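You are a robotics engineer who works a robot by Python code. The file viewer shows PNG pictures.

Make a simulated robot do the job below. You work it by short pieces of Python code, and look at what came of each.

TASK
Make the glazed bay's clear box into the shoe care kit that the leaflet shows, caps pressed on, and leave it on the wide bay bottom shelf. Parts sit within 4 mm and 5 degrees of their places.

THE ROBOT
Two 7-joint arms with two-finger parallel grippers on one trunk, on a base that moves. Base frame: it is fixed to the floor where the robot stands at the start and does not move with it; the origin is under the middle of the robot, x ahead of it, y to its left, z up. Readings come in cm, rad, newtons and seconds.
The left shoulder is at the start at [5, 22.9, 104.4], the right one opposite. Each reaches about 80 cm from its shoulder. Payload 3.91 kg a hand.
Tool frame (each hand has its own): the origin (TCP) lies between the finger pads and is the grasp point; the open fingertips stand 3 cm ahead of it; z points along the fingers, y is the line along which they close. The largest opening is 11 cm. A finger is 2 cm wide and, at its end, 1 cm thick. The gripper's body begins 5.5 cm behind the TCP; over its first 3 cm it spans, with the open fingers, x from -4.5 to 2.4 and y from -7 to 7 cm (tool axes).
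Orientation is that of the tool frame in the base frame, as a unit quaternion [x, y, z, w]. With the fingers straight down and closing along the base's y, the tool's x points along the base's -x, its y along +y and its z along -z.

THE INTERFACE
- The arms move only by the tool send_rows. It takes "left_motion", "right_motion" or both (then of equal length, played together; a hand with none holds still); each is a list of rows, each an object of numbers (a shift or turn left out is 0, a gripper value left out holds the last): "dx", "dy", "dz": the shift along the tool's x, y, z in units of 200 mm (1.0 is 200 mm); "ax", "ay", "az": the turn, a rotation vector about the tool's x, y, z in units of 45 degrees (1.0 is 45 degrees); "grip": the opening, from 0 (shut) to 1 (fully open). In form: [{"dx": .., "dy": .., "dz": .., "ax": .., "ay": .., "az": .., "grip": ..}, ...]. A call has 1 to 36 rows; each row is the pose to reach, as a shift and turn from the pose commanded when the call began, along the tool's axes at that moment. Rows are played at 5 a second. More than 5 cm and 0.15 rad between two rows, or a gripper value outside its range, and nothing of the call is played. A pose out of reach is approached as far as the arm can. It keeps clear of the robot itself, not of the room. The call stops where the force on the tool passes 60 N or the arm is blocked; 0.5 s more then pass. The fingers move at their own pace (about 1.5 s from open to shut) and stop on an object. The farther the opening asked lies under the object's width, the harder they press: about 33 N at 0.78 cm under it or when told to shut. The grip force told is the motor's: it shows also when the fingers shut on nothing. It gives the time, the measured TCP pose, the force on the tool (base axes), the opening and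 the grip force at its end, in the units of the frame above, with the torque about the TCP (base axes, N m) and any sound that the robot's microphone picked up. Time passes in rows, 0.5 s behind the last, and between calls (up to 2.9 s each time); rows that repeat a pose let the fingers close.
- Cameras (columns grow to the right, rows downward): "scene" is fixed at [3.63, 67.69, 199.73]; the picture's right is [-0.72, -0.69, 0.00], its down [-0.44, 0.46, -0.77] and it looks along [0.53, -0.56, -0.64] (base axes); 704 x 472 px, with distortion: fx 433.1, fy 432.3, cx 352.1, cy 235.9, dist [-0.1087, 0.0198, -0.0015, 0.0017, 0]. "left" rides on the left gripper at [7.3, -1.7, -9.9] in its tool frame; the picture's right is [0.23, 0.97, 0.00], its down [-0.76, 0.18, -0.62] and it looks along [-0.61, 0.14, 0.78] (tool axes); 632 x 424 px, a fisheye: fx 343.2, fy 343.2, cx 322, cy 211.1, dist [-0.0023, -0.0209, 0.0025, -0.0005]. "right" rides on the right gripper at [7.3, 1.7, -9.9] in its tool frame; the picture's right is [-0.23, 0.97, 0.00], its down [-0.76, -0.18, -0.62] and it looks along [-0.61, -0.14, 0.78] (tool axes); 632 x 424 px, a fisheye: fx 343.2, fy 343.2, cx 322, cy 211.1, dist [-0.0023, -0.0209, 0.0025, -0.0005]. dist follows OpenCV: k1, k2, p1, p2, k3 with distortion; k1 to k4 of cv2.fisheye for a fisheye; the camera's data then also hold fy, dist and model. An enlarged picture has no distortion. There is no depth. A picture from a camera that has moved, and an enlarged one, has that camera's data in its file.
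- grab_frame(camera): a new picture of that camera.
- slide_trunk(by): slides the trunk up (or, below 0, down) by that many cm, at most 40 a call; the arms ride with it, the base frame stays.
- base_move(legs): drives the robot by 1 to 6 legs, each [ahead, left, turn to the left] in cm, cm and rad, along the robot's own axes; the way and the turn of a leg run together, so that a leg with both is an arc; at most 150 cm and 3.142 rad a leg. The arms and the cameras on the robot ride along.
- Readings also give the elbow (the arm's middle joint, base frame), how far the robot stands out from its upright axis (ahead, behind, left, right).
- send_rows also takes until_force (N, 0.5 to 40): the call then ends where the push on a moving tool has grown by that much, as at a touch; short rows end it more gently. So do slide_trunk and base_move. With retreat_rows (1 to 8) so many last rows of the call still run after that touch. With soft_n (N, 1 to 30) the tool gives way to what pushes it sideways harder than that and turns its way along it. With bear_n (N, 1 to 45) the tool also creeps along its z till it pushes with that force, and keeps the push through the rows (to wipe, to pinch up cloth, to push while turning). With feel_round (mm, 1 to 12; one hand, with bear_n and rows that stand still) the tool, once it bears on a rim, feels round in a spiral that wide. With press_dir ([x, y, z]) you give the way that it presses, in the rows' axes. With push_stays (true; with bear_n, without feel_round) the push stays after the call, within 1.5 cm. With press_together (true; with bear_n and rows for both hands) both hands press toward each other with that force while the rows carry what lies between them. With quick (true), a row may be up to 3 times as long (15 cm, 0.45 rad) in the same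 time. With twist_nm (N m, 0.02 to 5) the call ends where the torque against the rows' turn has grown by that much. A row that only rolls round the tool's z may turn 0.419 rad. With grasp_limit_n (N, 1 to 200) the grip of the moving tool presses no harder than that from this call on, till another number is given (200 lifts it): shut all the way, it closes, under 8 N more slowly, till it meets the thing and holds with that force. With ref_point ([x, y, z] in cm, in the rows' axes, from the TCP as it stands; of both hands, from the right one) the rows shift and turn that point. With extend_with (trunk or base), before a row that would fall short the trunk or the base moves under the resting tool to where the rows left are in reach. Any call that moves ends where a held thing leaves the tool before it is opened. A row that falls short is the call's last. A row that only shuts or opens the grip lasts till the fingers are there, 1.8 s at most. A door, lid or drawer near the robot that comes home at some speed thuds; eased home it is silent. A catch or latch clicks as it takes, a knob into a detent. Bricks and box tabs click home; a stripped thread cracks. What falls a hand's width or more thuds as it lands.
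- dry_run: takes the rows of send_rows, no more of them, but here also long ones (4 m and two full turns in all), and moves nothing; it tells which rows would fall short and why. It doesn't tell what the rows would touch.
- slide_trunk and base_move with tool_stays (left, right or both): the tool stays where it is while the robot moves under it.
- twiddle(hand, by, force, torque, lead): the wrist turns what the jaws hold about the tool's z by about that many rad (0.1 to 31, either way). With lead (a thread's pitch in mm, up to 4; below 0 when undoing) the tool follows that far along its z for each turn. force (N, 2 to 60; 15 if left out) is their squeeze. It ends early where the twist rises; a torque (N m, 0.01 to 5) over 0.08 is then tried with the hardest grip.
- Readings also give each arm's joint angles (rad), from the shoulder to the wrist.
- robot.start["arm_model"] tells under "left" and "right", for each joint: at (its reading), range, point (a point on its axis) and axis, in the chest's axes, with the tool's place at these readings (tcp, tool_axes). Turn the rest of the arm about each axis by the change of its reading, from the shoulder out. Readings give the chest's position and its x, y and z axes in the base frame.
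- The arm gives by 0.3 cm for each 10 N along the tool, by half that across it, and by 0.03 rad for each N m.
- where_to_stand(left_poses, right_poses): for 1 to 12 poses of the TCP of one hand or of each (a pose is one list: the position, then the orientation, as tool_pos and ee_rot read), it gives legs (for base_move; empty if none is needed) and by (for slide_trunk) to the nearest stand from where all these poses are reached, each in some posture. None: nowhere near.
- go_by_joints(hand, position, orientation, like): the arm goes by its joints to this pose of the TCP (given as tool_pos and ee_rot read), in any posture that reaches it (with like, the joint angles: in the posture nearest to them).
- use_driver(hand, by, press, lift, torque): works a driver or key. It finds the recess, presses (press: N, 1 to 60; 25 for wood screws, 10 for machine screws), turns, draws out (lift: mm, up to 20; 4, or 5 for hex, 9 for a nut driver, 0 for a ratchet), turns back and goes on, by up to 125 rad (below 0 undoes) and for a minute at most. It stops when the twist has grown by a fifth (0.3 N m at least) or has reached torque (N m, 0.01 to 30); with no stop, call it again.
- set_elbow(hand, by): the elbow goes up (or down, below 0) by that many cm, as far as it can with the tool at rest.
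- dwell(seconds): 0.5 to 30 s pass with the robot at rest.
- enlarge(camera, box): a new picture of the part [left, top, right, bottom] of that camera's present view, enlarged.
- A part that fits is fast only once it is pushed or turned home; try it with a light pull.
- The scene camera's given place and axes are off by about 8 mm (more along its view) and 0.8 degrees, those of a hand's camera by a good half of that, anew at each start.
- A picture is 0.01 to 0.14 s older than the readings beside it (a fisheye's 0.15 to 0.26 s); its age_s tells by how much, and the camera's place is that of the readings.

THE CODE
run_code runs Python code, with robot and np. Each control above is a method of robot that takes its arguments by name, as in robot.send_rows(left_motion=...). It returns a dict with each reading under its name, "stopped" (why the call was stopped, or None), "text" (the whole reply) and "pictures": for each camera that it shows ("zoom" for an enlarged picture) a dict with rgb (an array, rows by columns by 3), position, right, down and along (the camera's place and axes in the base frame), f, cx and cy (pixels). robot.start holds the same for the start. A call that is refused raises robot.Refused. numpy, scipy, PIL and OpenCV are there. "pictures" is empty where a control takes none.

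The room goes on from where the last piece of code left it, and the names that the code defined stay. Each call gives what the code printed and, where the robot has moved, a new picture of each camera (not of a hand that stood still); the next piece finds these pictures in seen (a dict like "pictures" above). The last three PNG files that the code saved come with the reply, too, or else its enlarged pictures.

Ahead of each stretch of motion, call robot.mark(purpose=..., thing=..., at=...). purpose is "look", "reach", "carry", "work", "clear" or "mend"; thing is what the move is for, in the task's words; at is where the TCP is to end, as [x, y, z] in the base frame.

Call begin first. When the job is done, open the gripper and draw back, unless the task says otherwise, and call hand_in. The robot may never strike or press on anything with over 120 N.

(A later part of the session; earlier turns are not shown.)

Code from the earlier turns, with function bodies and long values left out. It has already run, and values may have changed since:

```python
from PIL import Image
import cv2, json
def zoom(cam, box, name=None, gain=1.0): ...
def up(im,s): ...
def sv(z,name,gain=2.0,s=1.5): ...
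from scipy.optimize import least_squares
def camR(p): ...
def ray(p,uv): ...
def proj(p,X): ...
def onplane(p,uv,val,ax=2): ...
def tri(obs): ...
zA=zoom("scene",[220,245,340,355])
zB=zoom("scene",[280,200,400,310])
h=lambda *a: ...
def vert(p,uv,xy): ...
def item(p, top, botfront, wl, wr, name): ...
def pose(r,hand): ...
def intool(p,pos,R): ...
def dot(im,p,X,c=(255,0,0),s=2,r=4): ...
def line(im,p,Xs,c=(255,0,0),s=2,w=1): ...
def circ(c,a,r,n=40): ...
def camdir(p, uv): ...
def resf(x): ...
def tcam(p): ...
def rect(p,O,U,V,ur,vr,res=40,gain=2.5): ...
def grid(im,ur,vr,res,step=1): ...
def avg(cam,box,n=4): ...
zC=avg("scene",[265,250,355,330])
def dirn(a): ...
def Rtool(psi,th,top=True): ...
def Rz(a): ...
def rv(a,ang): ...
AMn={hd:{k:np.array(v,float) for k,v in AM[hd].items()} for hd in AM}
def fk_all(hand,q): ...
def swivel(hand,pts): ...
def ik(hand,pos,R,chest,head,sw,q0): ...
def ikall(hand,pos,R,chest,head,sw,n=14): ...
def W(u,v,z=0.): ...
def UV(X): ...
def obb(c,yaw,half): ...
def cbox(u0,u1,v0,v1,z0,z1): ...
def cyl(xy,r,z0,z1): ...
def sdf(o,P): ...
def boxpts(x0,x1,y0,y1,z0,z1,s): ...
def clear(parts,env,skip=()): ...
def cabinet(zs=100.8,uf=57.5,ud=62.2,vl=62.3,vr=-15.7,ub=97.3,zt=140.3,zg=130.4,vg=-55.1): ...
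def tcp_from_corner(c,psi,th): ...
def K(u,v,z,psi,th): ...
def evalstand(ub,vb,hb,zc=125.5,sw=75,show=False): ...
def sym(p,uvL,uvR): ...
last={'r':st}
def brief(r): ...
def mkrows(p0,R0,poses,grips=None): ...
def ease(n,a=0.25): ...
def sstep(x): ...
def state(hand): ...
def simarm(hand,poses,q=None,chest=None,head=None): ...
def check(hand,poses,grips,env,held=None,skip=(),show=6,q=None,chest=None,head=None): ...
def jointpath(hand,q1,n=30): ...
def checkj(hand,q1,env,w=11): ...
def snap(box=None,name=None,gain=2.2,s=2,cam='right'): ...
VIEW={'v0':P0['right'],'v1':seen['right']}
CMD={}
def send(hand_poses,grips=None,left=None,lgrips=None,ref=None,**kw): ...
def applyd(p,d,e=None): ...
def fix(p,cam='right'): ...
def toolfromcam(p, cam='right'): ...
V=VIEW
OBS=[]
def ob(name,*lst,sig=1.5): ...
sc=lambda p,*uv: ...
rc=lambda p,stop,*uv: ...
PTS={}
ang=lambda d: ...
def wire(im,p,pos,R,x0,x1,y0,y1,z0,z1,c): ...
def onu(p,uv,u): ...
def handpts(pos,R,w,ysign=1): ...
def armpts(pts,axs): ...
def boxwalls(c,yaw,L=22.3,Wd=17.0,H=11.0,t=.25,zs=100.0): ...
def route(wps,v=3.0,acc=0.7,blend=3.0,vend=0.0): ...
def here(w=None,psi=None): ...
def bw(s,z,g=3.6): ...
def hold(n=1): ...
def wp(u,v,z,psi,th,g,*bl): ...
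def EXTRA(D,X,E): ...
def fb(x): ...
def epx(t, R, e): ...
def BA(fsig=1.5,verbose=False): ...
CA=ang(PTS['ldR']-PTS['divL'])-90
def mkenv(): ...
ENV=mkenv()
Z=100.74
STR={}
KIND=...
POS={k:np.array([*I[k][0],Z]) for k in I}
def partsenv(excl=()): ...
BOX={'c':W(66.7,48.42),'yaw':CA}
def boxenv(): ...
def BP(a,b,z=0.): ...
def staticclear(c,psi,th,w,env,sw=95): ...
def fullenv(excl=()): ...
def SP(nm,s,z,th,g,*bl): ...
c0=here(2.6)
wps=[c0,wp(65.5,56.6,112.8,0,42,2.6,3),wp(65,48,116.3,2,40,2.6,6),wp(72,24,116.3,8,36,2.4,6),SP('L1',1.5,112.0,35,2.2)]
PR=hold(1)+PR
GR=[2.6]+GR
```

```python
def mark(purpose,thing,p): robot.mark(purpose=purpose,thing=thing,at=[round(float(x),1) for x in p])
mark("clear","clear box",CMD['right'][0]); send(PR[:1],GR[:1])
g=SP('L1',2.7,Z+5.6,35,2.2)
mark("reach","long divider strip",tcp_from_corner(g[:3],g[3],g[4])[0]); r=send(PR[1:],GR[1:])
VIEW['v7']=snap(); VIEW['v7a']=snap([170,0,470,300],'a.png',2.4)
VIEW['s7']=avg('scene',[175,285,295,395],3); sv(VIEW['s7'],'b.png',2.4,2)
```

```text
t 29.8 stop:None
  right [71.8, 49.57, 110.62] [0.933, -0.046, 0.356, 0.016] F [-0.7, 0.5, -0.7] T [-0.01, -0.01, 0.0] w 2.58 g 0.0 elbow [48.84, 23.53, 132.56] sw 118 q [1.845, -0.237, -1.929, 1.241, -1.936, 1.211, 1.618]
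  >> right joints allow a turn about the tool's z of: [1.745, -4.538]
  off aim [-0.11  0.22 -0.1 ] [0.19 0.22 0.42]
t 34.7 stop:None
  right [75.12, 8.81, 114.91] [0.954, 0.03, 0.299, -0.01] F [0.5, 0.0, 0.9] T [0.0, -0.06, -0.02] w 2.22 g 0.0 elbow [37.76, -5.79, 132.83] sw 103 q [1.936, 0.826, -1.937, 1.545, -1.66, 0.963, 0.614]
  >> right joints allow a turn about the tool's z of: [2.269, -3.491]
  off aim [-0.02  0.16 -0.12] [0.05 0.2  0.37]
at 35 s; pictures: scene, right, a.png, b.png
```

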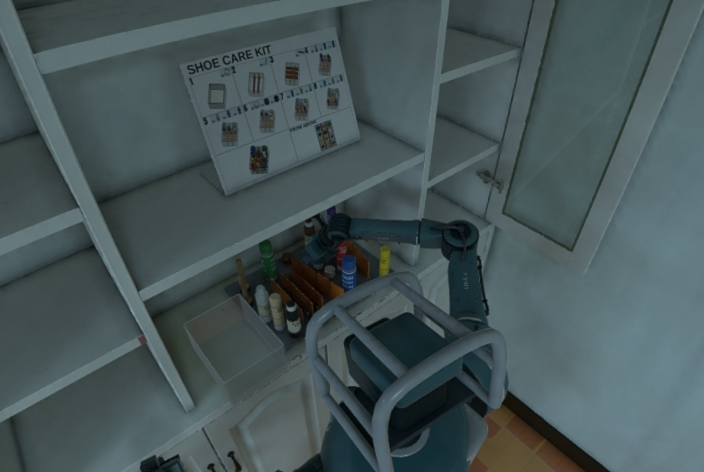

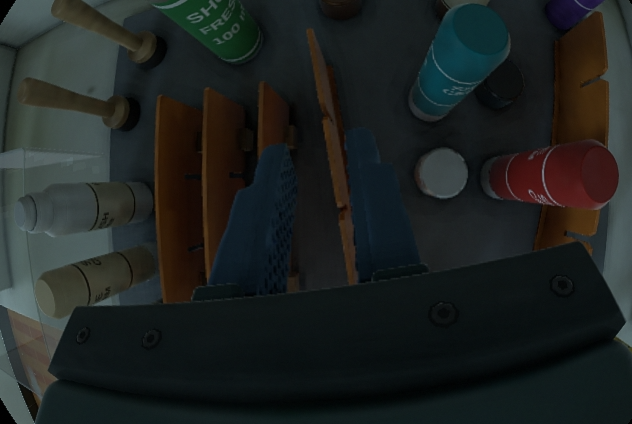

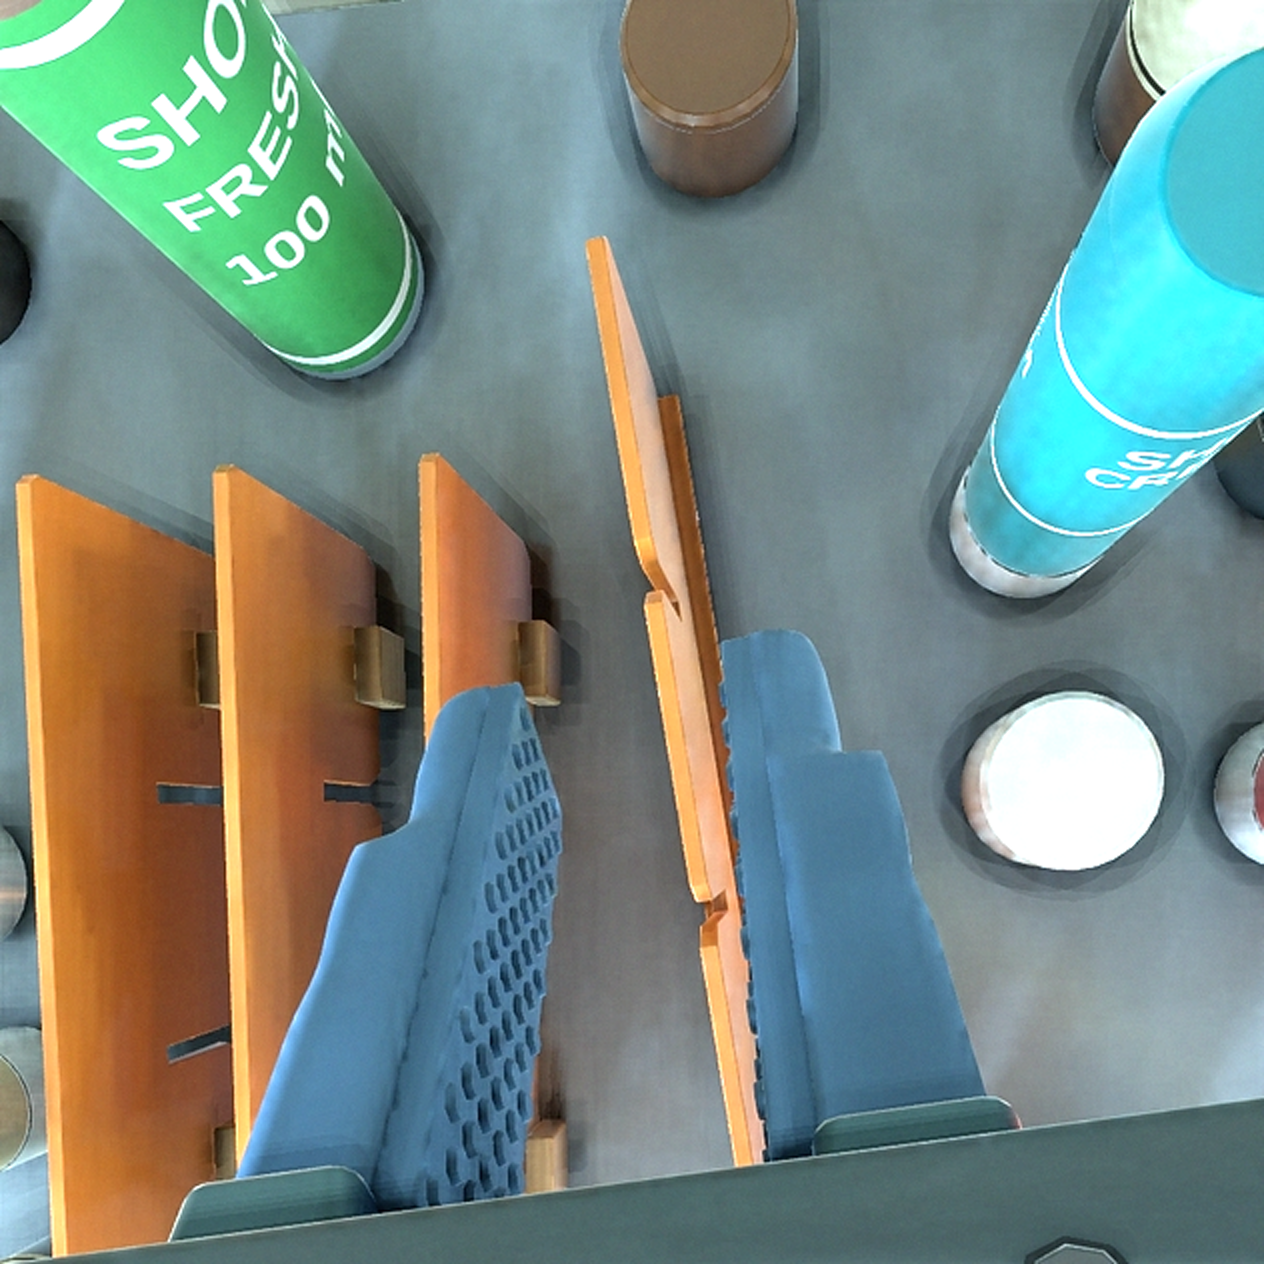

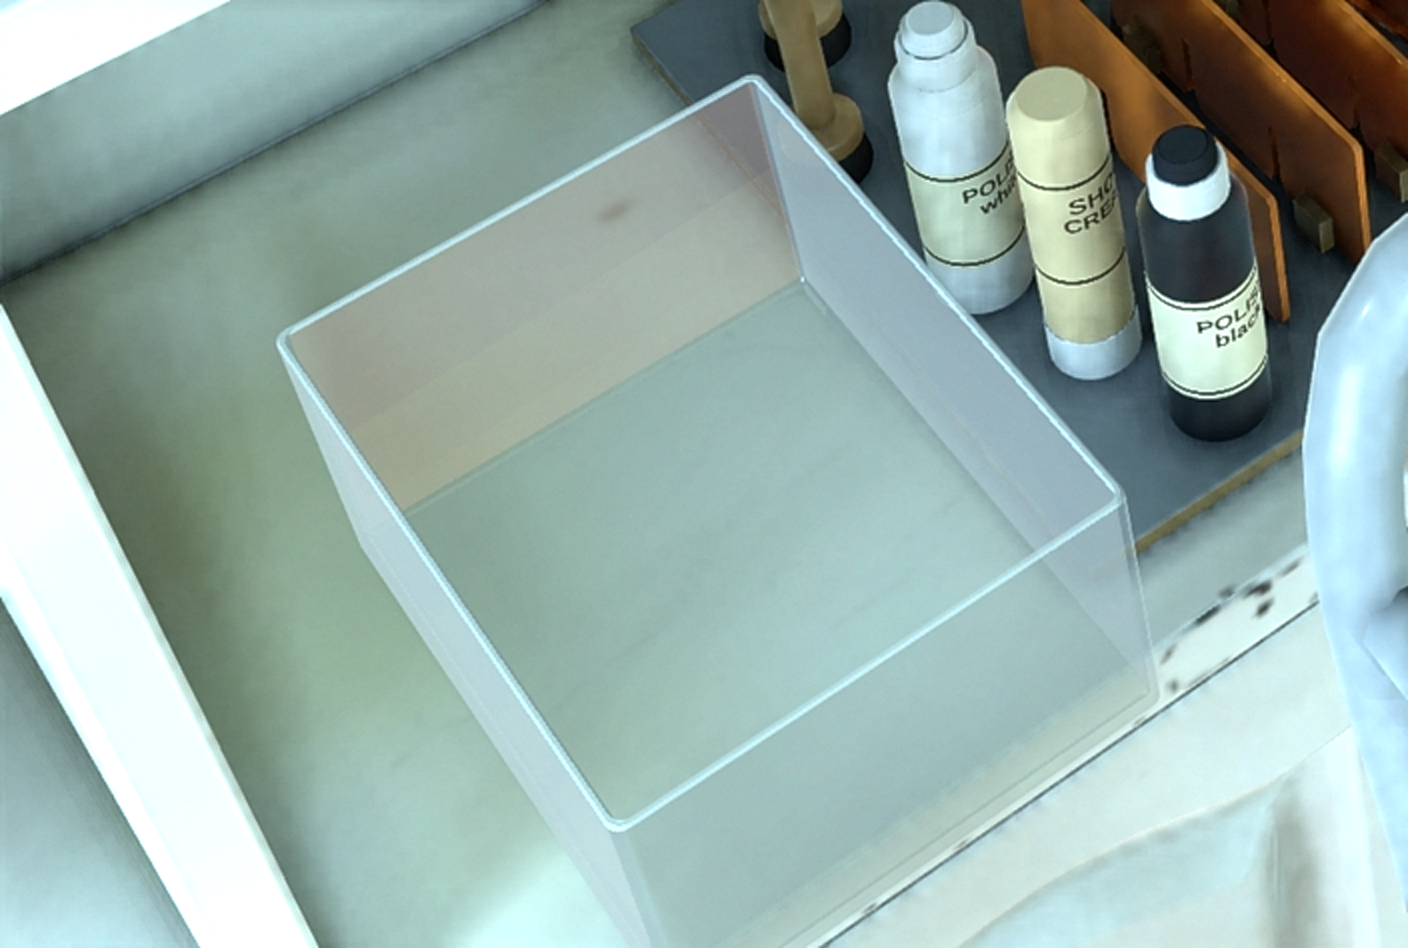

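```python
from scipy.ndimage import map_coordinates, gaussian_filter
from scipy.spatial import ConvexHull
def prep(p):
    if '_im' not in p: p['_im']=cv2.GaussianBlur(np.sqrt(np.asarray(p['rgb'],np.float32)+4)*12,(0,0),0.7)
    return p['_im']
def handmask(p,w):
    """True where the right hand itself hides the view (p: nominal right picture)"""
    q=intool(fix(p),*toolfromcam(p)); M=np.zeros(p['rgb'].shape[:2],np.uint8)
    bx=[(-1.05,1.05,s*(w/2-.03),s*(w/2+t),z0,z1) for s in(1,-1) for t,z0,z1 in((1.1,.2,3.05),(1.6,-4.6,.3))]+[(-1.4,1.4,s*w/2,s*(w/2+1.6),-5.6,-4.3) for s in(1,-1)]+[(-2.3,2.35,-6.1,6.1,-7.8,-5.45)]
    for b in bx:
        P=boxpts(min(b[0:2]),max(b[0:2]),min(b[2:4]),max(b[2:4]),b[4],b[5],.7); P=P[(P-q['position'])@q['along']>.4]
        cv2.fillConvexPoly(M,cv2.convexHull(np.clip(proj(q,P),-2e4,2e4).round().astype(np.int32)),1)
    return cv2.dilate(M,np.ones((5,5)))>0
def RP(box=None,n=1):
    p=avg('right',box,n) if box is not None else snap()
    q=fix(p); q['mask']=handmask(p,last['r']['right_width']); q['raw']=p; return q
def SPic(box,n=2): return fix(avg('scene',box,n),'scene')
def seg(a,b,step=.25):
    a,b=np.array(a,float),np.array(b,float); n=max(2,int(np.linalg.norm(b-a)/step)); t=(np.arange(n)+.5)[:,None]/n
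    return a+(b-a)*t,np.tile((b-a)/np.linalg.norm(b-a),(n,1))
def arc(c,r,a0=0,a1=360,n=40):
    t=np.radians(np.linspace(a0,a1,n,endpoint=False)); return np.array(c)+r*np.c_[np.cos(t),np.sin(t),0*t],np.c_[-np.sin(t),np.cos(t),0*t]
def cat(L): return np.vstack([l[0] for l in L]),np.vstack([l[1] for l in L])
def edgefit(pics,model,x0,sig,search=(.5,.25,.12,.08),band=0.,name=None,crop=None,quiet=False,thr=1.0):
    x=np.array(x0,float); x0=x.copy(); sig=np.array(sig,float)
    for srch in search:
        data=[]
        for p in pics:
            P,T=model(x,p); uv=np.atleast_2d(proj(p,P)); t=np.atleast_2d(proj(p,P+.02*T))-uv; t/=np.linalg.norm(t,axis=1)[:,None]+1e-9; nn=np.c_[-t[:,1],t[:,0]]
            depth=(P-p['position'])@p['along']; sc_=p['f']/np.maximum(depth,1); Hh,Ww=p['rgb'].shape[:2]; im=prep(p)
            ok=(depth>1)&(uv[:,0]>4)&(uv[:,0]<Ww-5)&(uv[:,1]>4)&(uv[:,1]<Hh-5)
            if 'mask' in p: ok&=~p['mask'][np.clip(uv[:,1],0,Hh-1).astype(int),np.clip(uv[:,0],0,Ww-1).astype(int)]
            o=np.linspace(-1,1,41)[None]*np.maximum(srch*sc_,2.0)[:,None]
            def grad(o):
                def smp(oo): return np.mean([np.stack([map_coordinates(im[...,c],[uv[:,1:2]+oo*nn[:,1:2]+k*t[:,1:2],uv[:,0:1]+oo*nn[:,0:1]+k*t[:,0:1]],order=1,mode='nearest') for c in range(3)],-1) for k in(-2,0,2)],0)
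                return np.linalg.norm(smp(o+.8)-smp(o-.8),axis=-1)
            if band:
                hb=np.abs(((np.atleast_2d(proj(p,P+band/2*np.cross(T,[0,0,1])))-uv)*nn).sum(1))[:,None]; G=np.sqrt(grad(o-hb)*grad(o+hb))
            else: G=grad(o)
            Gw=G*np.exp(-.5*(np.linspace(-1,1,41)/.9)**2); i=Gw.argmax(1); i=np.clip(i,1,39); k=np.arange(len(i))
            a,b,c=G[k,i-1],G[k,i],G[k,i+1]; fr=np.clip(.5*(a-c)/(a-2*b+c-1e-9),-1,1); off=o[k,i]+fr*(o[:,1]-o[:,0])
            ok&=(b>thr*2.5)&(i>1)&(i<39); data.append((p,ok,uv+off[:,None]*nn,nn,sc_,np.minimum(1,b/10)**.5))
        def f(x): return np.concatenate([(((np.atleast_2d(proj(p,model(x,p)[0]))-tg)*nn).sum(1)/np.maximum(.5,sc_*srch/6)*w)[ok] for p,ok,tg,nn,sc_,w in data]+[(x-x0)/sig])
        s=least_squares(f,x,loss='cauchy',f_scale=1.0,x_scale=sig); x=s.x
    if not quiet: print('fit',x.round(3),'n',[int(d[1].sum()) for d in data],'inl %.2f'%np.mean(np.abs(s.fun)<1.5))
    if name: overlay([(d[0],model(x,d[0])[0],d[2][d[1]]) for d in data],name)
    return x
def overlay(L,name,size=520,gain=2.4):
    ims=[]
    for p,P,tg in L:
        uv=np.atleast_2d(proj(p,P)); Hh,Ww=p['rgb'].shape[:2]; u=uv[(uv[:,0]>0)&(uv[:,0]<Ww)&(uv[:,1]>0)&(uv[:,1]<Hh)]
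        if len(u)==0: continue
        lo_=np.maximum(u.min(0)-14,0).astype(int); hi_=np.minimum(u.max(0)+14,[Ww,Hh]).astype(int); s=size/max(hi_[1]-lo_[1],(hi_[0]-lo_[0])*.75)
        im=cv2.resize(np.clip(p['rgb'][lo_[1]:hi_[1],lo_[0]:hi_[0]]*float(gain),0,255).astype(np.uint8),None,fx=s,fy=s,interpolation=cv2.INTER_CUBIC)
        for q in (u-lo_+.5)*s-.5: cv2.circle(im,(int(round(q[0])),int(round(q[1]))),1,(255,0,255),-1)
        ims.append(np.pad(im,((0,max(0,size+2-im.shape[0])),(0,4),(0,0)))[:size+2])
    Image.fromarray(np.hstack(ims)).save(name)
BL,BW,BH=22.2,16.65,111.0   # rim centre line
def rimmodel(x,p):
    c=np.array([x[0],x[1],x[5] if len(x)>5 else BH]); R=Rz(x[2]); L,Wd=(x[3],x[4]) if len(x)>3 else (BL,BW); l,w=10.4,7.7
    P,T=cat([seg([-l,0,0],[l,0,0],.4)]*2+[seg([0,-w,0],[0,w,0],.4)]*2); n1=len(seg([-l,0,0],[l,0,0],.4)[0]); n2=(len(P)-2*n1)//2
    P=P+np.r_[[[0,Wd/2,0]]*n1,[[0,-Wd/2,0]]*n1,[[L/2,0,0]]*n2,[[-L/2,0,0]]*n2]
    return P@R.T+c,T@R.T
s7=fix(V['s7'],'scene')
x=edgefit([s7],rimmodel,[*BOX['c'][:2],CA,22.2,16.65],[.5,.5,1,.3,.3],band=.27,name='a.png'); print(UV([x[0],x[1],0]))
v6=fix(V['v6a']); v6['mask']=handmask(V['v6a'],.25)
x6=edgefit([v6],rimmodel,x,[.5,.5,1,.001,.3],band=.27,name='b.png'); print(UV([x6[0],x6[1],0]))
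```

```text
fit [71.481 40.93  -6.063 22.435 16.888] n [180] inl 1.00
[66.807 48.183  0.   ]
fit [71.345 41.228 -6.243 22.435 16.741] n [99] inl 0.88
[66.64  48.466  0.   ]
at 35 s; pictures: a.png, b.png
```

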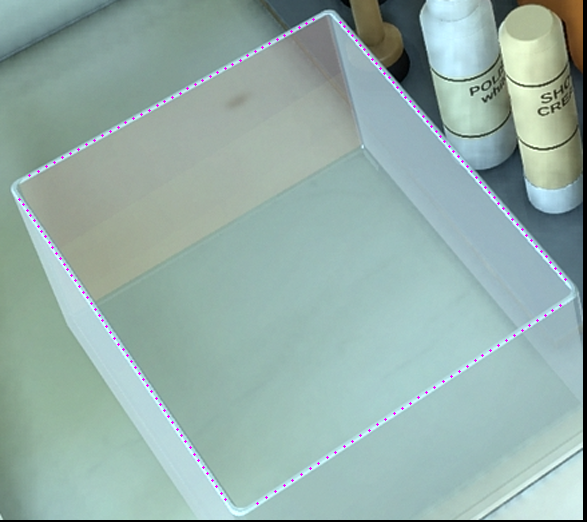

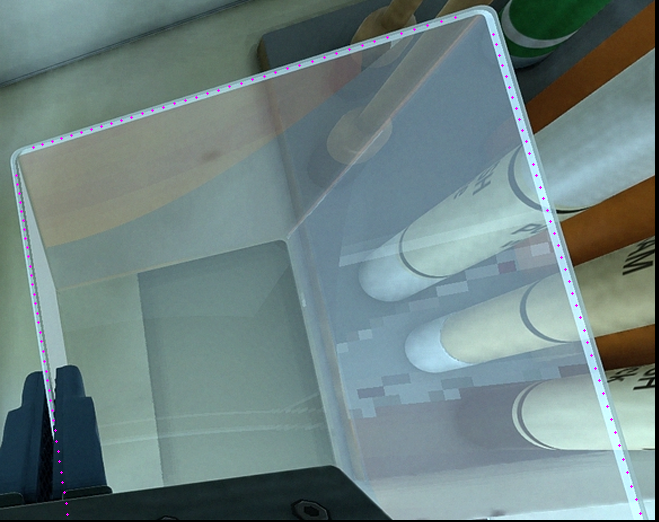

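```python
V7=[RP(b) for b in([0,60,190,320],[0,0,290,140],[400,0,631,260],[400,120,631,300])]
a7=fix(V['v7a']); a7['mask']=handmask(V['v7a'],2.2)
fC=fix(zC,'scene')
c,a=STR['L1']; O=np.array([c[0],c[1],0])
ims=[grid(rect(a7,O+[0,0,Z+7.25],dirn(a),dirn(a+90),(-4,12),(-1.5,1.5),75,2.4),(-4,12),(-1.5,1.5),75,1)]
ims.append(grid(rect(fC,O+dirn(a+90)*.15+[0,0,Z],dirn(a),[0,0,1],(-4,12),(3,8.5),75,3),(-4,12),(3,8.5),75,1))
c3,a3=STR['C3']; O3=np.array([c3[0],c3[1],0])
ims.append(grid(rect(a7,O3+[0,0,Z+6.75],dirn(a3),dirn(a3+90),(-4,12),(-1,8),75,2.4),(-4,12),(-1,8),75,1)[::2][:,::1][:0])
Image.fromarray(np.vstack(ims)).save('a.png')
def loc(P,nm):
    c,a=STR[nm][:2]; return ((np.atleast_2d(P)-[c[0],c[1],0])@Rz(a)).round(2)
print(loc(onplane(a7,[h(597,240),h(643,540),h(655,601),h(700,890),h(709,947),h(741,1163)],Z+7.25),'L1'))
for nm,pp in(('C3',[h(429,460),h(432,720)]),('C2',[h(223,471),h(241,1150)]),('C1',[h(26,482),h(59,1255)])): print(nm,loc(onplane(a7,pp,Z+6.75),nm))
print('foot end',loc(onplane(a7,h(680,396),Z+.3),'L1'))
```

```text
[[ 10.49   0.03 107.99]
 [  5.81   0.09 107.99]
 [  4.83   0.06 107.99]
 [  0.18   0.11 107.99]
 [ -0.75   0.12 107.99]
 [ -4.31   0.19 107.99]]
C3 [[  7.7    0.16 107.49]
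 [  3.41   0.24 107.49]]
C2 [[  7.65   0.23 107.49]
 [ -4.13   0.41 107.49]]
C1 [[  7.61   0.27 107.49]
 [ -6.23   0.46 107.49]]
foot end [[ 10.54  -0.57 101.04]]
at 35 s; pictures: a.png
```

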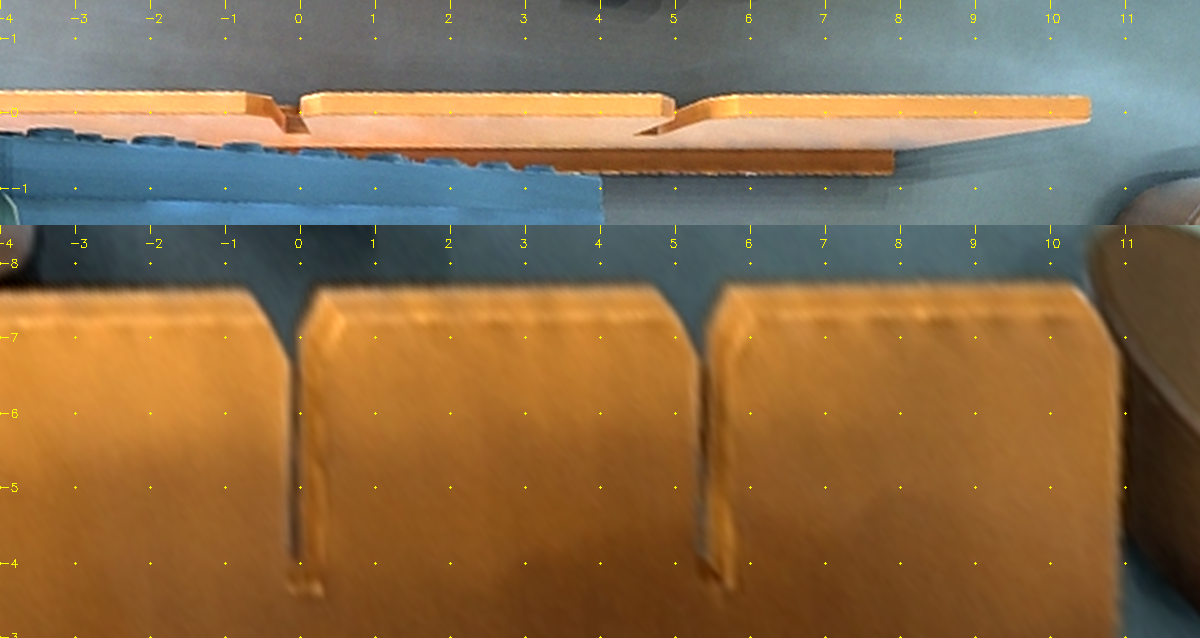

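```python
def obX(name,p,raw,cam,stop,X,sig=1.0): OBS.append((name,raw,cam,stop,camdir(raw,proj(p,X)),sig/raw['f']))
Ra=Rz(a)
for nm,sh,ss in(('m0',-0.72,-0.42),('m1',0.22,0.55),('m2',4.82,5.03),('m3',5.82,5.97)):
    lat={'m0':.27,'m1':.26,'m2':.24,'m3':.23}[nm]
    obX('L1'+nm,a7,V['v7a'],'right',7,O+Ra@[sh,lat,Z+7.25],1.5); obX('L1'+nm,fC,zC,'scene',None,O+Ra@[ss,.15,Z+7.25],1.5)
fA,fB=fix(zA,'scene'),fix(zB,'scene')
def topmodel(z): return lambda x,p: arc([x[0],x[1],z],x[2],n=48)
TOPS={'capw':(2.55,1.45),'capk':(2.55,1.45),'teal':(12.9,1.15),'red':(12.9,1.15),'white':(13.1,.85),'cream':(12.9,1.15)}
ov=[]
for k,(Hh,r_) in TOPS.items():
    out=[]
    for p,raw,cam,stop in [(fB,zB,'scene',None) if k not in('white','cream') else (fA,zA,'scene',None)]+[(q,q['raw'],'right',7) for q in V7]:
        uv=proj(p,arc([*POS[k][:2],Z+Hh],1.7)[0])
        if uv.min()<0 or (uv>p['rgb'].shape[1::-1]).any(): continue
        x=edgefit([p],topmodel(Z+Hh),[*POS[k][:2],r_],[.3,.3,.1],search=(.45,.25,.12,.06),quiet=True); out.append((p,raw,cam,stop,x))
        print(k,cam,UV([x[0],x[1],0])[:2].round(2),x[2].round(2)); ov.append((p,topmodel(Z+Hh)(x,p)[0],None))
        if cam=='right': break
    TOPS[k]=(Hh,r_,out)
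overlay(ov[:6],'a.png',size=200); overlay(ov[6:],'b.png',size=200)
```

```text
capw scene [75.51  9.72] 1.7
capw right [75.27  9.8 ] 1.7
capk scene [82.43  4.81] 1.66
capk right [82.28  4.75] 1.55
teal scene [81.2  10.07] 1.21
teal right [80.86 10.08] 1.23
red scene [75.47  4.63] 1.21
red right [74.98  4.55] 1.21
white scene [73.9  34.92] 0.79
white right [73.77 34.74] 0.61
cream scene [68.58 33.62] 1.18
cream right [67.95 34.13] 1.17
at 35 s; pictures: a.png, b.png
```

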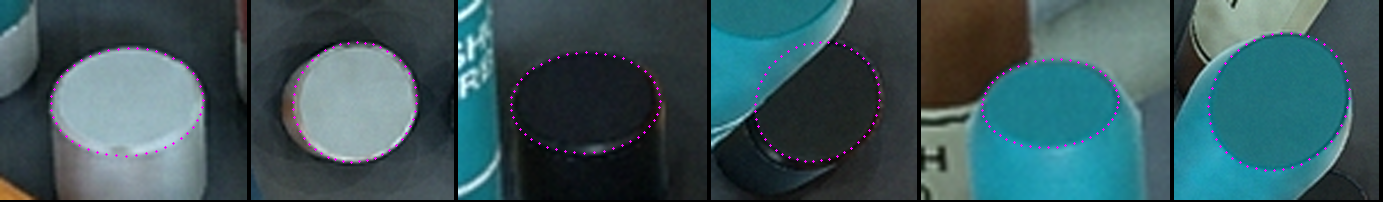

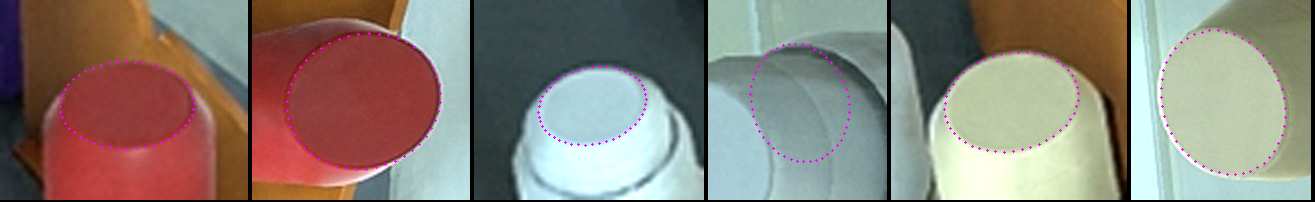

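```python
for k in('capw','teal','red','cream'):
    Hh,r_,out=TOPS[k]
    for p,raw,cam,stop,x in out: obX(k+'T',p,raw,cam,stop,[x[0],x[1],Z+Hh],1.0)
ob('matBLt',sc(zA,233,368),rc(V['v6a'],6,516,407),sig=1.5)
EX0=EXTRA
def EXTRA(D,X,E): return EX0(D,X,E)+[(X['tealT'][2]-X['redT'][2])/.03,(X['creamT'][2]-X['redT'][2])/.03,(X['matBLt'][2]-X['matFLt'][2])/.03]+[(X['L1m%d'%i][2]-X['L1m0'][2])/.03 for i in(1,2,3)]
BA(verbose=True)
for k in('ldR','divL','matFLt','matFRt','matBLt','capwT','tealT','redT','creamT','L1m0','L1m1','L1m2','L1m3'): print(k,UV(PTS[k]).round(2))
```

```text
scene [ 0.52 -0.13 -0.35] [ 0.03 -0.12 -1.07] +- [0.16 0.15 0.11] [0.35 0.4  0.22]
right [-0.14  0.22  0.83] [0.16 0.03 0.93] +- [0.09 0.08 0.07] [0.02 0.04 0.06]
left [ 0.  0. -0.] [ 0. -0.  0.] +- [0.4 0.4 0.4] [0.5 0.5 0.5]
right cam in tool [ 6.676  1.722 -9.191] g [0.065 0.985 2.947] epochs {0: (array([ 0.11, -0.08]), np.float64(0.15)), 1: (array([ 0.02, -0.41]), np.float64(-0.04))}
rms 0.39 1.9 [ 0.5  0.9  0.8 -0.7  0.5  0.1  0.3 -0.3 -0.8 -0.6] [ 0.1  0.3  0.3  0.2  0.3 -0.2  0.  -0.1 -0.1  0.1 -0.  -0.1]
stop 0 [-0.01 -0.03 -0.01] [ 0.04 -0.01  0.01]
stop 1 [-0.07  0.04  0.01] [-0.03 -0.07 -0.02]
stop 2 [ 0.03  0.03 -0.01] [-0.01  0.04 -0.02]
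stop 4 [-0.02 -0.02  0.01] [0.04 0.02 0.01]
stop 5 [ 0.02  0.02 -0.01] [-0.04  0.02 -0.02]
stop 6 [-0.02 -0.   -0.02] [-0.01 -0.03  0.01]
stop 7 [ 0.01 -0.   -0.01] [0.05 0.02 0.03]
stop L0 [ 0. -0. -0.] [-0.03  0.01 -0.02]
ldR [ 61.39  64.25 100.  ]
divL [ 61.31 -13.96  99.99]
matFLt [ 60.72  38.87 100.71]
matFRt [ 60.68  -6.93 100.72]
matBLt [ 92.62  38.87 100.71]
capwT [ 75.28   9.84 103.48]
tealT [ 80.75  10.24 113.99]
redT [ 75.01   4.85 113.99]
creamT [ 68.18  33.7  113.98]
L1m0 [ 72.54  16.53 108.18]
L1m1 [ 73.47  16.67 108.18]
L1m2 [ 77.96  17.38 108.17]
L1m3 [ 78.94  17.53 108.17]
at 35 s; pictures: none, as the robot has not moved
```

```python
CA=ang(PTS['ldR']-PTS['divL'])-90; RC=Rz(CA); Z=100.71; print(CA)
def refix(q,w=None):
    n=fix(q['raw']); n['raw']=q['raw']; n['mask']=q['mask']; return n
V7=[refix(q) for q in V7]; m=a7['mask']; a7=fix(V['v7a']); a7['mask']=m; a7['raw']=V['v7a']
fA,fB,fC=fix(zA,'scene'),fix(zB,'scene'),fix(zC,'scene')
HL=7.47
def stripmodel(kind,z0):
    def m(x,p):
        c=np.array([x[0],x[1],z0]); R=Rz(x[2]); Hh,hl=x[3],x[4]; cam=(p['position']-c)@R; sd=np.sign(cam[1]); L=[]; t=.15
        if kind=='L': spans=[(-hl+.5,-6.1),(-4.9,-.6),(.6,4.9),(6.1,hl-.5)]
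        else: spans=[(-hl+.5,hl-.5)]
        for a_,b_ in spans: L.append(seg([a_,-sd*t,Hh],[b_,-sd*t,Hh],.3) if kind=='L' and False else (lambda P,T:(P,T))(*[np.array(v) for v in (np.linspace([a_,-sd*t,Hh],[b_,-sd*t,Hh],12 if kind=='L' else 40),np.tile([1.,0,0],(12 if kind=='L' else 40,1)))]))
        for e in(1,-1):   # end silhouettes
            face=np.sign(cam[0]-e*hl)==e; L.append((np.linspace([e*hl,(-sd if face else sd)*t,1.5],[e*hl,(-sd if face else sd)*t,Hh-1],14),np.tile([0,0,1.],(14,1))))
        P,T=cat(L); return P@R.T+c,T@R.T
    return m
c,a=STR['L1']
x=edgefit([a7,fC],stripmodel('L',Z),[c[0]-.25,c[1]+.1,a,7.47,10.9],[.3,.3,1,.1,.2],search=(.3,.2,.1,.06),name='a.png'); STR['L1']=(np.array([x[0],x[1],0]),x[2]); print(UV(STR['L1'][0]),x[2]-CA,loc((PTS['L1m0']+PTS['L1m1'])/2,'L1'))
for nm in('C3','C2','C1'):
    c,a=STR[nm]
    x=edgefit([a7,fC],stripmodel('C',Z),[c[0]-.3,c[1]+.2,a-.5,6.95,8.15],[.3,.3,1,.15,.2],search=(.3,.2,.1,.06),name='b.png' if nm=='C2' else None); STR[nm]=(np.array([x[0],x[1],0]),x[2]); print(UV(STR[nm][0]),x[2]-CA)
c,a=STR['L2']
x=edgefit([V7[2],V7[3],fB],stripmodel('L',Z),[c[0]-.3,c[1]+.2,a,7.47,10.9],[.3,.3,1,.03,.05],search=(.4,.2,.1,.06),name='c.png'); STR['L2']=(np.array([x[0],x[1],0]),x[2]); print(UV(STR['L2'][0]),x[2]-CA)
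```

```text
-6.062327491956879
fit [74.384  8.719  2.909  7.436 10.919] n [46, 76] inl 0.99
[73.047 16.526  0.   ] 8.971362633085683 [[ -0.03   0.16 108.18]]
fit [74.316 13.29  -6.075  7.022  8.095] n [24, 68] inl 1.00
[72.497 21.064  0.   ] -0.012742282478847677
fit [74.711 16.861 -6.02   7.015  8.091] n [42, 68] inl 1.00
[72.512 24.657  0.   ] 0.04257303851604899
fit [75.093 20.44  -5.965  7.028  8.082] n [47, 68] inl 1.00
[72.514 28.256  0.   ] 0.09782495964952176
fit [ 76.186  -8.498 -16.71    7.4    10.917] n [42, 16, 76] inl 0.97
[76.658 -0.405  0.   ] -10.647201765107742
at 35 s; pictures: a.png, b.png, c.png
```

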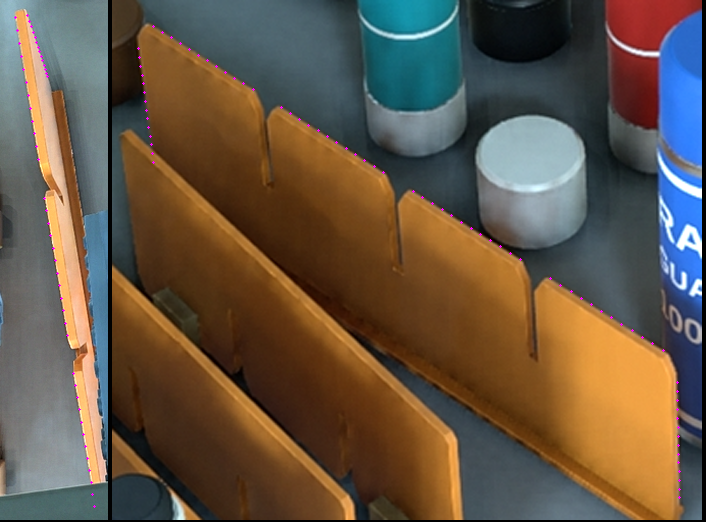

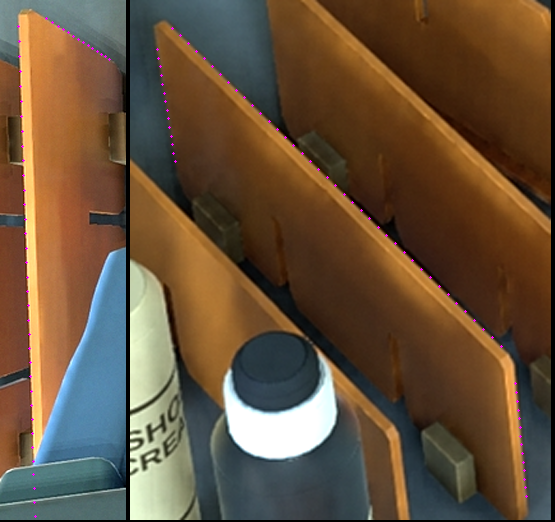

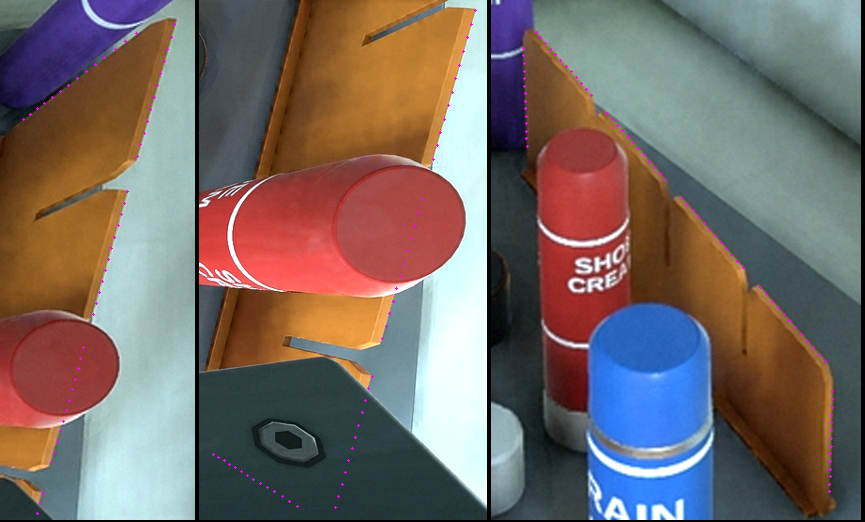

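```python
def silh(c,ax,r0,r1,z0,z1,p,n=12):
    c=np.array(c,float); d=p['position']-c; d=d-ax*(d@ax); D=np.linalg.norm(d); e=d/D; o=np.cross(ax,e); L=[]
    for s in(1,-1):
        ends=[c+ax*z+r*(e*r/D+s*o*np.sqrt(max(0,1-(r/D)**2))) for r,z in((r0,z0),(r1,z1))]
        L.append((np.linspace(*ends,n),np.tile(ax,(n,1))))
    return cat(L)
PROF={'cream':dict(r=1.6,z=(2.5,11.5),rt=1.2,H=13.27),'lace':dict(r=1.5,z=(.5,11.8),rt=1.4,H=12.5),'can':dict(r=2.0,z=(1,11),rt=1.6,H=14.9),
      'bottle':dict(r=1.8,z=(.8,9.8),rt=.8,H=13.4),'brush':dict(r=.72,z=(4,11),rt=None,H=12.9),'cap':dict(r=1.68,z=(.3,2.4),rt=1.66,H=2.72)}
EZ=np.array([0,0,1.])
def itemmodel(kind,z0):
    pf=PROF[kind]
    def m(x,p):
        c=np.array([x[0],x[1],z0]); L=[silh(c,EZ,x[2]+(-.12 if kind=='brush' else 0),x[2]+(.12 if kind=='brush' else 0),*pf['z'],p)]
        if pf['rt']: L.append(arc(c+[0,0,x[3]],x[4],n=24))
        else: L.append(silh(c,EZ,1.6,1.6,1.5,2.2,p,4))
        return cat(L)
    return m
ov=[]; FIT={}
for k in POS:
    kd=KIND[k]; pf=PROF[kd]; pics=[fA if k in('black','cream','white','brush1','brush2') else fB]+([a7] if k in('green','capb') else [])+{'teal':[V7[2]],'red':[V7[3]],'purple':[V7[2]],'brown':[V7[2]],'capw':[V7[3]],'capk':[V7[2]],'white':[V7[0]],'cream':[V7[0]],'brush1':[V7[0]],'brush2':[V7[1]],'green':[V7[1]]}.get(k,[])
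    c0_=W(*(UV(POS[k])[:2]+[-.38,.15]))
    x=edgefit(pics,itemmodel(kd,Z),[c0_[0],c0_[1],pf['r'],pf['H'],pf['rt'] or 1],[.3,.3,.1,.3,.15],search=(.35,.2,.1,.06),quiet=True); FIT[k]=x
    print(k,UV([x[0],x[1],0])[:2].round(2),x[2:].round(2),len(pics)); ov.append((pics[0],itemmodel(kd,Z)(x,pics[0])[0],None))
overlay(ov[:12],'a.png',size=330)
```

```text
black [63.35 31.89] [ 1.83 13.56  0.83] 1
cream [68.13 33.77] [ 1.55 13.26  1.15] 2
white [73.26 35.18] [ 1.81 13.67  0.75] 2
brush1 [81.42 36.71] [ 0.75 12.9   1.  ] 2
brush2 [87.16 34.22] [ 0.73 12.9   1.  ] 2
green [86.43 25.2 ] [ 2.   15.27  1.61] 3
blue [65.09 10.33] [ 2.03 14.97  1.62] 1
yellow [63.18 -2.46] [ 1.49 12.61  1.4 ] 1
teal [80.61 10.36] [ 1.54 13.4   1.18] 2
red [74.98  4.97] [ 1.56 13.33  1.2 ] 2
brown [88.95  7.2 ] [ 1.79 13.44  0.82] 2
purple [89.94 -2.88] [ 1.5  12.73  1.47] 2
capw [75.24  9.9 ] [1.7  2.8  1.69] 2
capk [82.01  5.08] [1.56 2.95 1.64] 2
capb [89.35 16.75] [1.69 2.84 1.68] 2
at 35 s; pictures: none, as the robot has not moved
```

```python
for k in POS: POS[k]=np.array([FIT[k][0],FIT[k][1],Z])
SHAPE={'bottle':[(1.82,0,11.2),(1.35,11.2,12.6),(1.05,12.6,13.55)],'cream':[(1.6,0,13.3)],'brush':[(1.62,0,2.9),(.92,2.9,13.1)],'can':[(2.03,0,15.1)],'lace':[(1.5,0,12.7)],'cap':[(1.7,0,2.8)]}
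DIM={'L':(21.84,7.44),'C':(16.2,7.02)}
def partsenv(excl=()):
    E={}
    for k,c in POS.items():
        if k in excl: continue
        for i,(r_,z0,z1) in enumerate(SHAPE[KIND[k]]): E[k+str(i)]=cyl(c,r_,c[2]+z0,c[2]+z1)
    for k,v in STR.items():
        if k in excl: continue
        c,a=v[:2]; z0=v[2] if len(v)>2 else Z; L,Hh=DIM[k[0]]
        E[k]=obb([c[0],c[1],z0+Hh/2],a,[L/2,.15,Hh/2])
    return E
ENV=mkenv()
s7=fix(V['s7'],'scene'); x=edgefit([s7],rimmodel,[*BOX['c'][:2],CA,22.4,16.85],[.5,.5,1,.3,.3],band=.27); BOX={'c':np.array([x[0],x[1],0]),'yaw':x[2]}; print(UV(BOX['c']),x[2]-CA)
BL,BW=22.42,16.86
def boxenv(): return boxwalls(BOX['c'],BOX['yaw'],L=BL+.27,Wd=BW+.27,t=.27)
def sync(p=None):
    """take the hand picture's own pose as the reference for the next rows"""
    p=snap() if p is None else p; CMD['right']=toolfromcam(p); return p
def go(wps,env=None,held=None,v=3.0,acc=.7,blend=3.0,tail=(),minclear=.25,skip=(),dry=False,**kw):
    PR,GR=route(wps,v=v,acc=acc,blend=blend)
    for g in tail: PR.append(PR[-1]); GR.append(g)
    if env is not None:
        sim=simarm('right',PR); best={}
        for i,((p,R),s) in enumerate(zip(PR,sim)):
            parts=handpts(p,R,max(GR[i],HW.get('w',0))); parts.update(armpts(s[1],s[2]))
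            if held is not None: parts['held']=(held@R.T+p,0)
            for d,a_,b_ in clear(parts,env,skip):
                if (a_,b_) not in best or d<best[(a_,b_)][0]: best[(a_,b_)]=(d,i)
        B=sorted([(v_[0],k[0],k[1],v_[1]) for k,v_ in best.items()]); err=max(s[3] for s in sim); lo,hi=AMn['right']['range'].T; Q=np.array([s[0] for s in sim]); jm=np.minimum(Q-lo,hi-Q).min(0)
        print('plan n',len(PR),'err %.2f'%err,'sw',int(sim[-1][4]),'jmin %.2f@%d'%(jm.min(),jm.argmin()+1),B[:6])
        if not dry and (err>.1 or (B and B[0][0]<minclear)): raise RuntimeError('plan too tight; nothing moved')
    if dry: return PR,GR
    return send(PR,GR,**kw)
HW={}
def shut(**kw):
    r=send(hold(1),[0.0],**kw); HW['w']=r['right_width']; return r
sync(V['v7a'])
g=SP('L1',2.7,Z+7.44-1.7,35,1.8)
go([here(),SP('L1',2.6,109.3,35,2.0),g],fullenv(),v=1.6,acc=.5)
G1=RP([250,60,430,290]); x=edgefit([G1],stripmodel('L',Z),[*STR['L1'][0][:2],STR['L1'][1],7.44,10.92],[.3,.3,1,.001,.001],search=(.2,.1,.06))
pt,Rt=toolfromcam(G1['raw']); print('lateral',(np.array([x[0],x[1],pt[2]])+dirn(x[2])*2.7-pt)@Rt[:,1],'yaw',x[2]-np.degrees(np.arctan2(Rt[0,1],-Rt[1,1])))
```

```text
fit [71.418 40.923 -6.09  22.487 16.904] n [180] inl 1.00
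[66.696 48.236  0.   ] -0.027683794551233376
plan n 8 err 0.00 sw 106 jmin 0.59@3 [(0.75, 'finger', 'L1', 7), (1.03, 'body', 'blue0', 7), (1.8, 'flange', 'blue0', 7), (1.83, 'finger', 'C3', 6), (3.34, 'body', 'L1', 7), (4.09, 'body', 'red0', 7)]
t 37.0 stop:None
  right [76.15, 8.97, 109.48] [0.954, 0.023, 0.3, -0.008] F [0.6, -0.5, -0.5] T [0.02, 0.01, 0.0] w 1.84 g 0.0 elbow [39.6, -5.48, 130.41] sw 105 q [1.827, 0.798, -1.96, 1.511, -1.745, 0.867, 0.67]
  >> right joints allow a turn about the tool's z of: [2.269, -3.665]
  off aim [-0.03  0.16 -0.  ] [ 0.08  0.09 -0.12]
fit [74.38   8.807  2.942  7.44  10.92 ] n [18] inl 1.00
lateral -0.037222618775626354 yaw 0.06067109383130864
at 37 s; pictures: scene, right, 098_zoom.png
```

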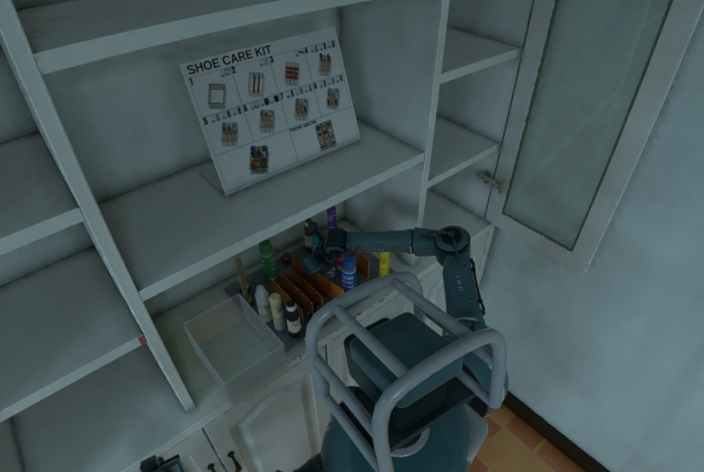

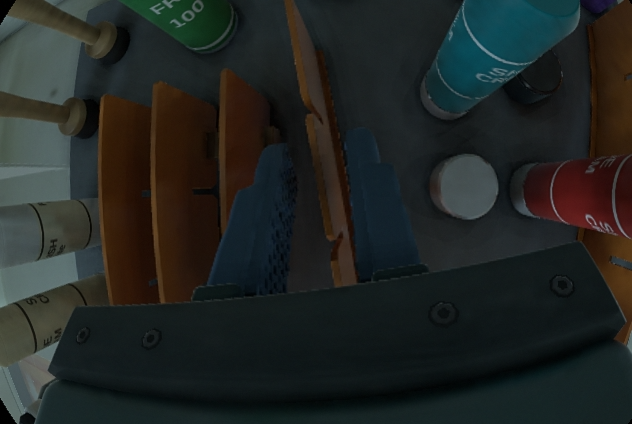

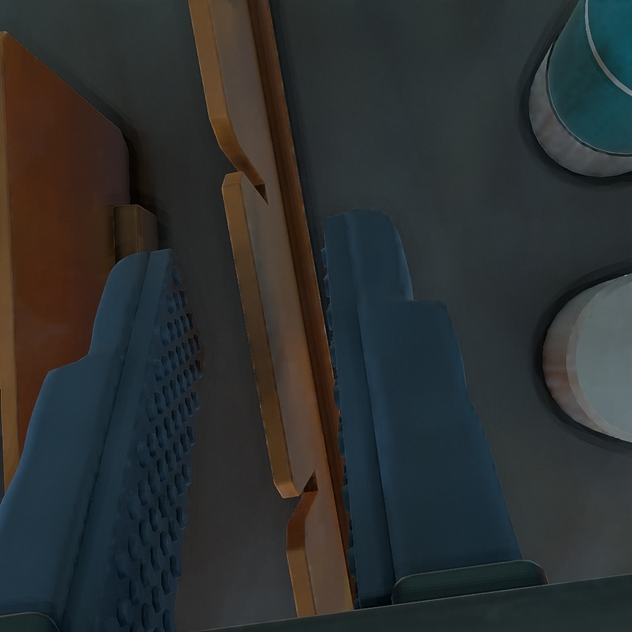

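```python
shut()
BOXF=[230,0,390,120]; BOXN=[250,90,410,290]
G1=RP([200,0,420,220]); pt,Rt=toolfromcam(G1['raw'])
c,a=STR['L1']; O=np.array([c[0],c[1],0])
Image.fromarray(grid(rect(G1,O+[0,0,Z+7.44],dirn(a),dirn(a+90),(-2,12),(-1,1),90,2.4),(-2,12),(-1,1),90,.5)).save('a.png')
def strippts(kind):
    L,Hh=DIM[kind]; P=boxpts(-L/2,L/2,-.15,.15,0,Hh,.3)
    return np.vstack([P,boxpts(-L/2+.3,L/2-.3,-.6,.6,0,.3,.3)]) if kind=='L' else P
INH={'R':Rt.T@Rz(a),'t':Rt.T@(O+[0,0,Z]-pt)}; INH['t'][1]=0; print(INH, np.array(last['r']['right_tool_pos'])-pt)
HELD=strippts('L')@INH['R'].T+INH['t']
def BW_(a_,b_,z,dpsi,th,g,*bl): return [*BP(a_,b_,z),BOX['yaw']+dpsi,th,g,*bl]
c0=here(0)
wps=[c0,SP('L1',2.5,111.5,35,0,3),wp(64,17,116.5,6,35,0,5),wp(57.8,25,121.3,2,35,0,5),wp(57.8,40,121.3,0,35,0,5),BW_(-1.5,2.76,118.0,0,35,0,3),BW_(2.7,2.76,117.45,0,35,0)]
PR,GR=go(wps,fullenv(('L1',)),HELD,dry=True,skip=[('held','mat')])
```

```text
t 37.6 stop:None
  right [76.15, 8.97, 109.47] [0.954, 0.023, 0.3, -0.008] F [-0.5, -0.3, 0.0] T [-0.02, 0.03, -0.02] w 0.19 g 32.8 elbow [39.6, -5.48, 130.41] sw 105 q [1.827, 0.799, -1.96, 1.511, -1.745, 0.867, 0.67]
  >> right joints allow a turn about the tool's z of: [2.269, -3.665]
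  off aim [-0.03  0.16 -0.01] [ 0.08  0.09 -0.12]
{'R': array([[ 0.82 ,  0.   ,  0.572],
       [-0.   , -1.   ,  0.001],
       [ 0.572, -0.001, -0.82 ]]), 't': array([-6.537,  0.   ,  6.271])} [-0.007  0.118 -0.123]
plan n 27 err 0.00 sw 117 jmin 0.33@2 [(0.6, 'held', 'wF', 25), (0.63, 'held', 'wB', 26), (0.65, 'wrist', 'upper', 26), (0.91, 'held', 'shelf', 0), (1.2, 'body', 'blue0', 0), (1.2, 'held', 'black2', 14)]
at 38 s; pictures: scene, right, a.png
```

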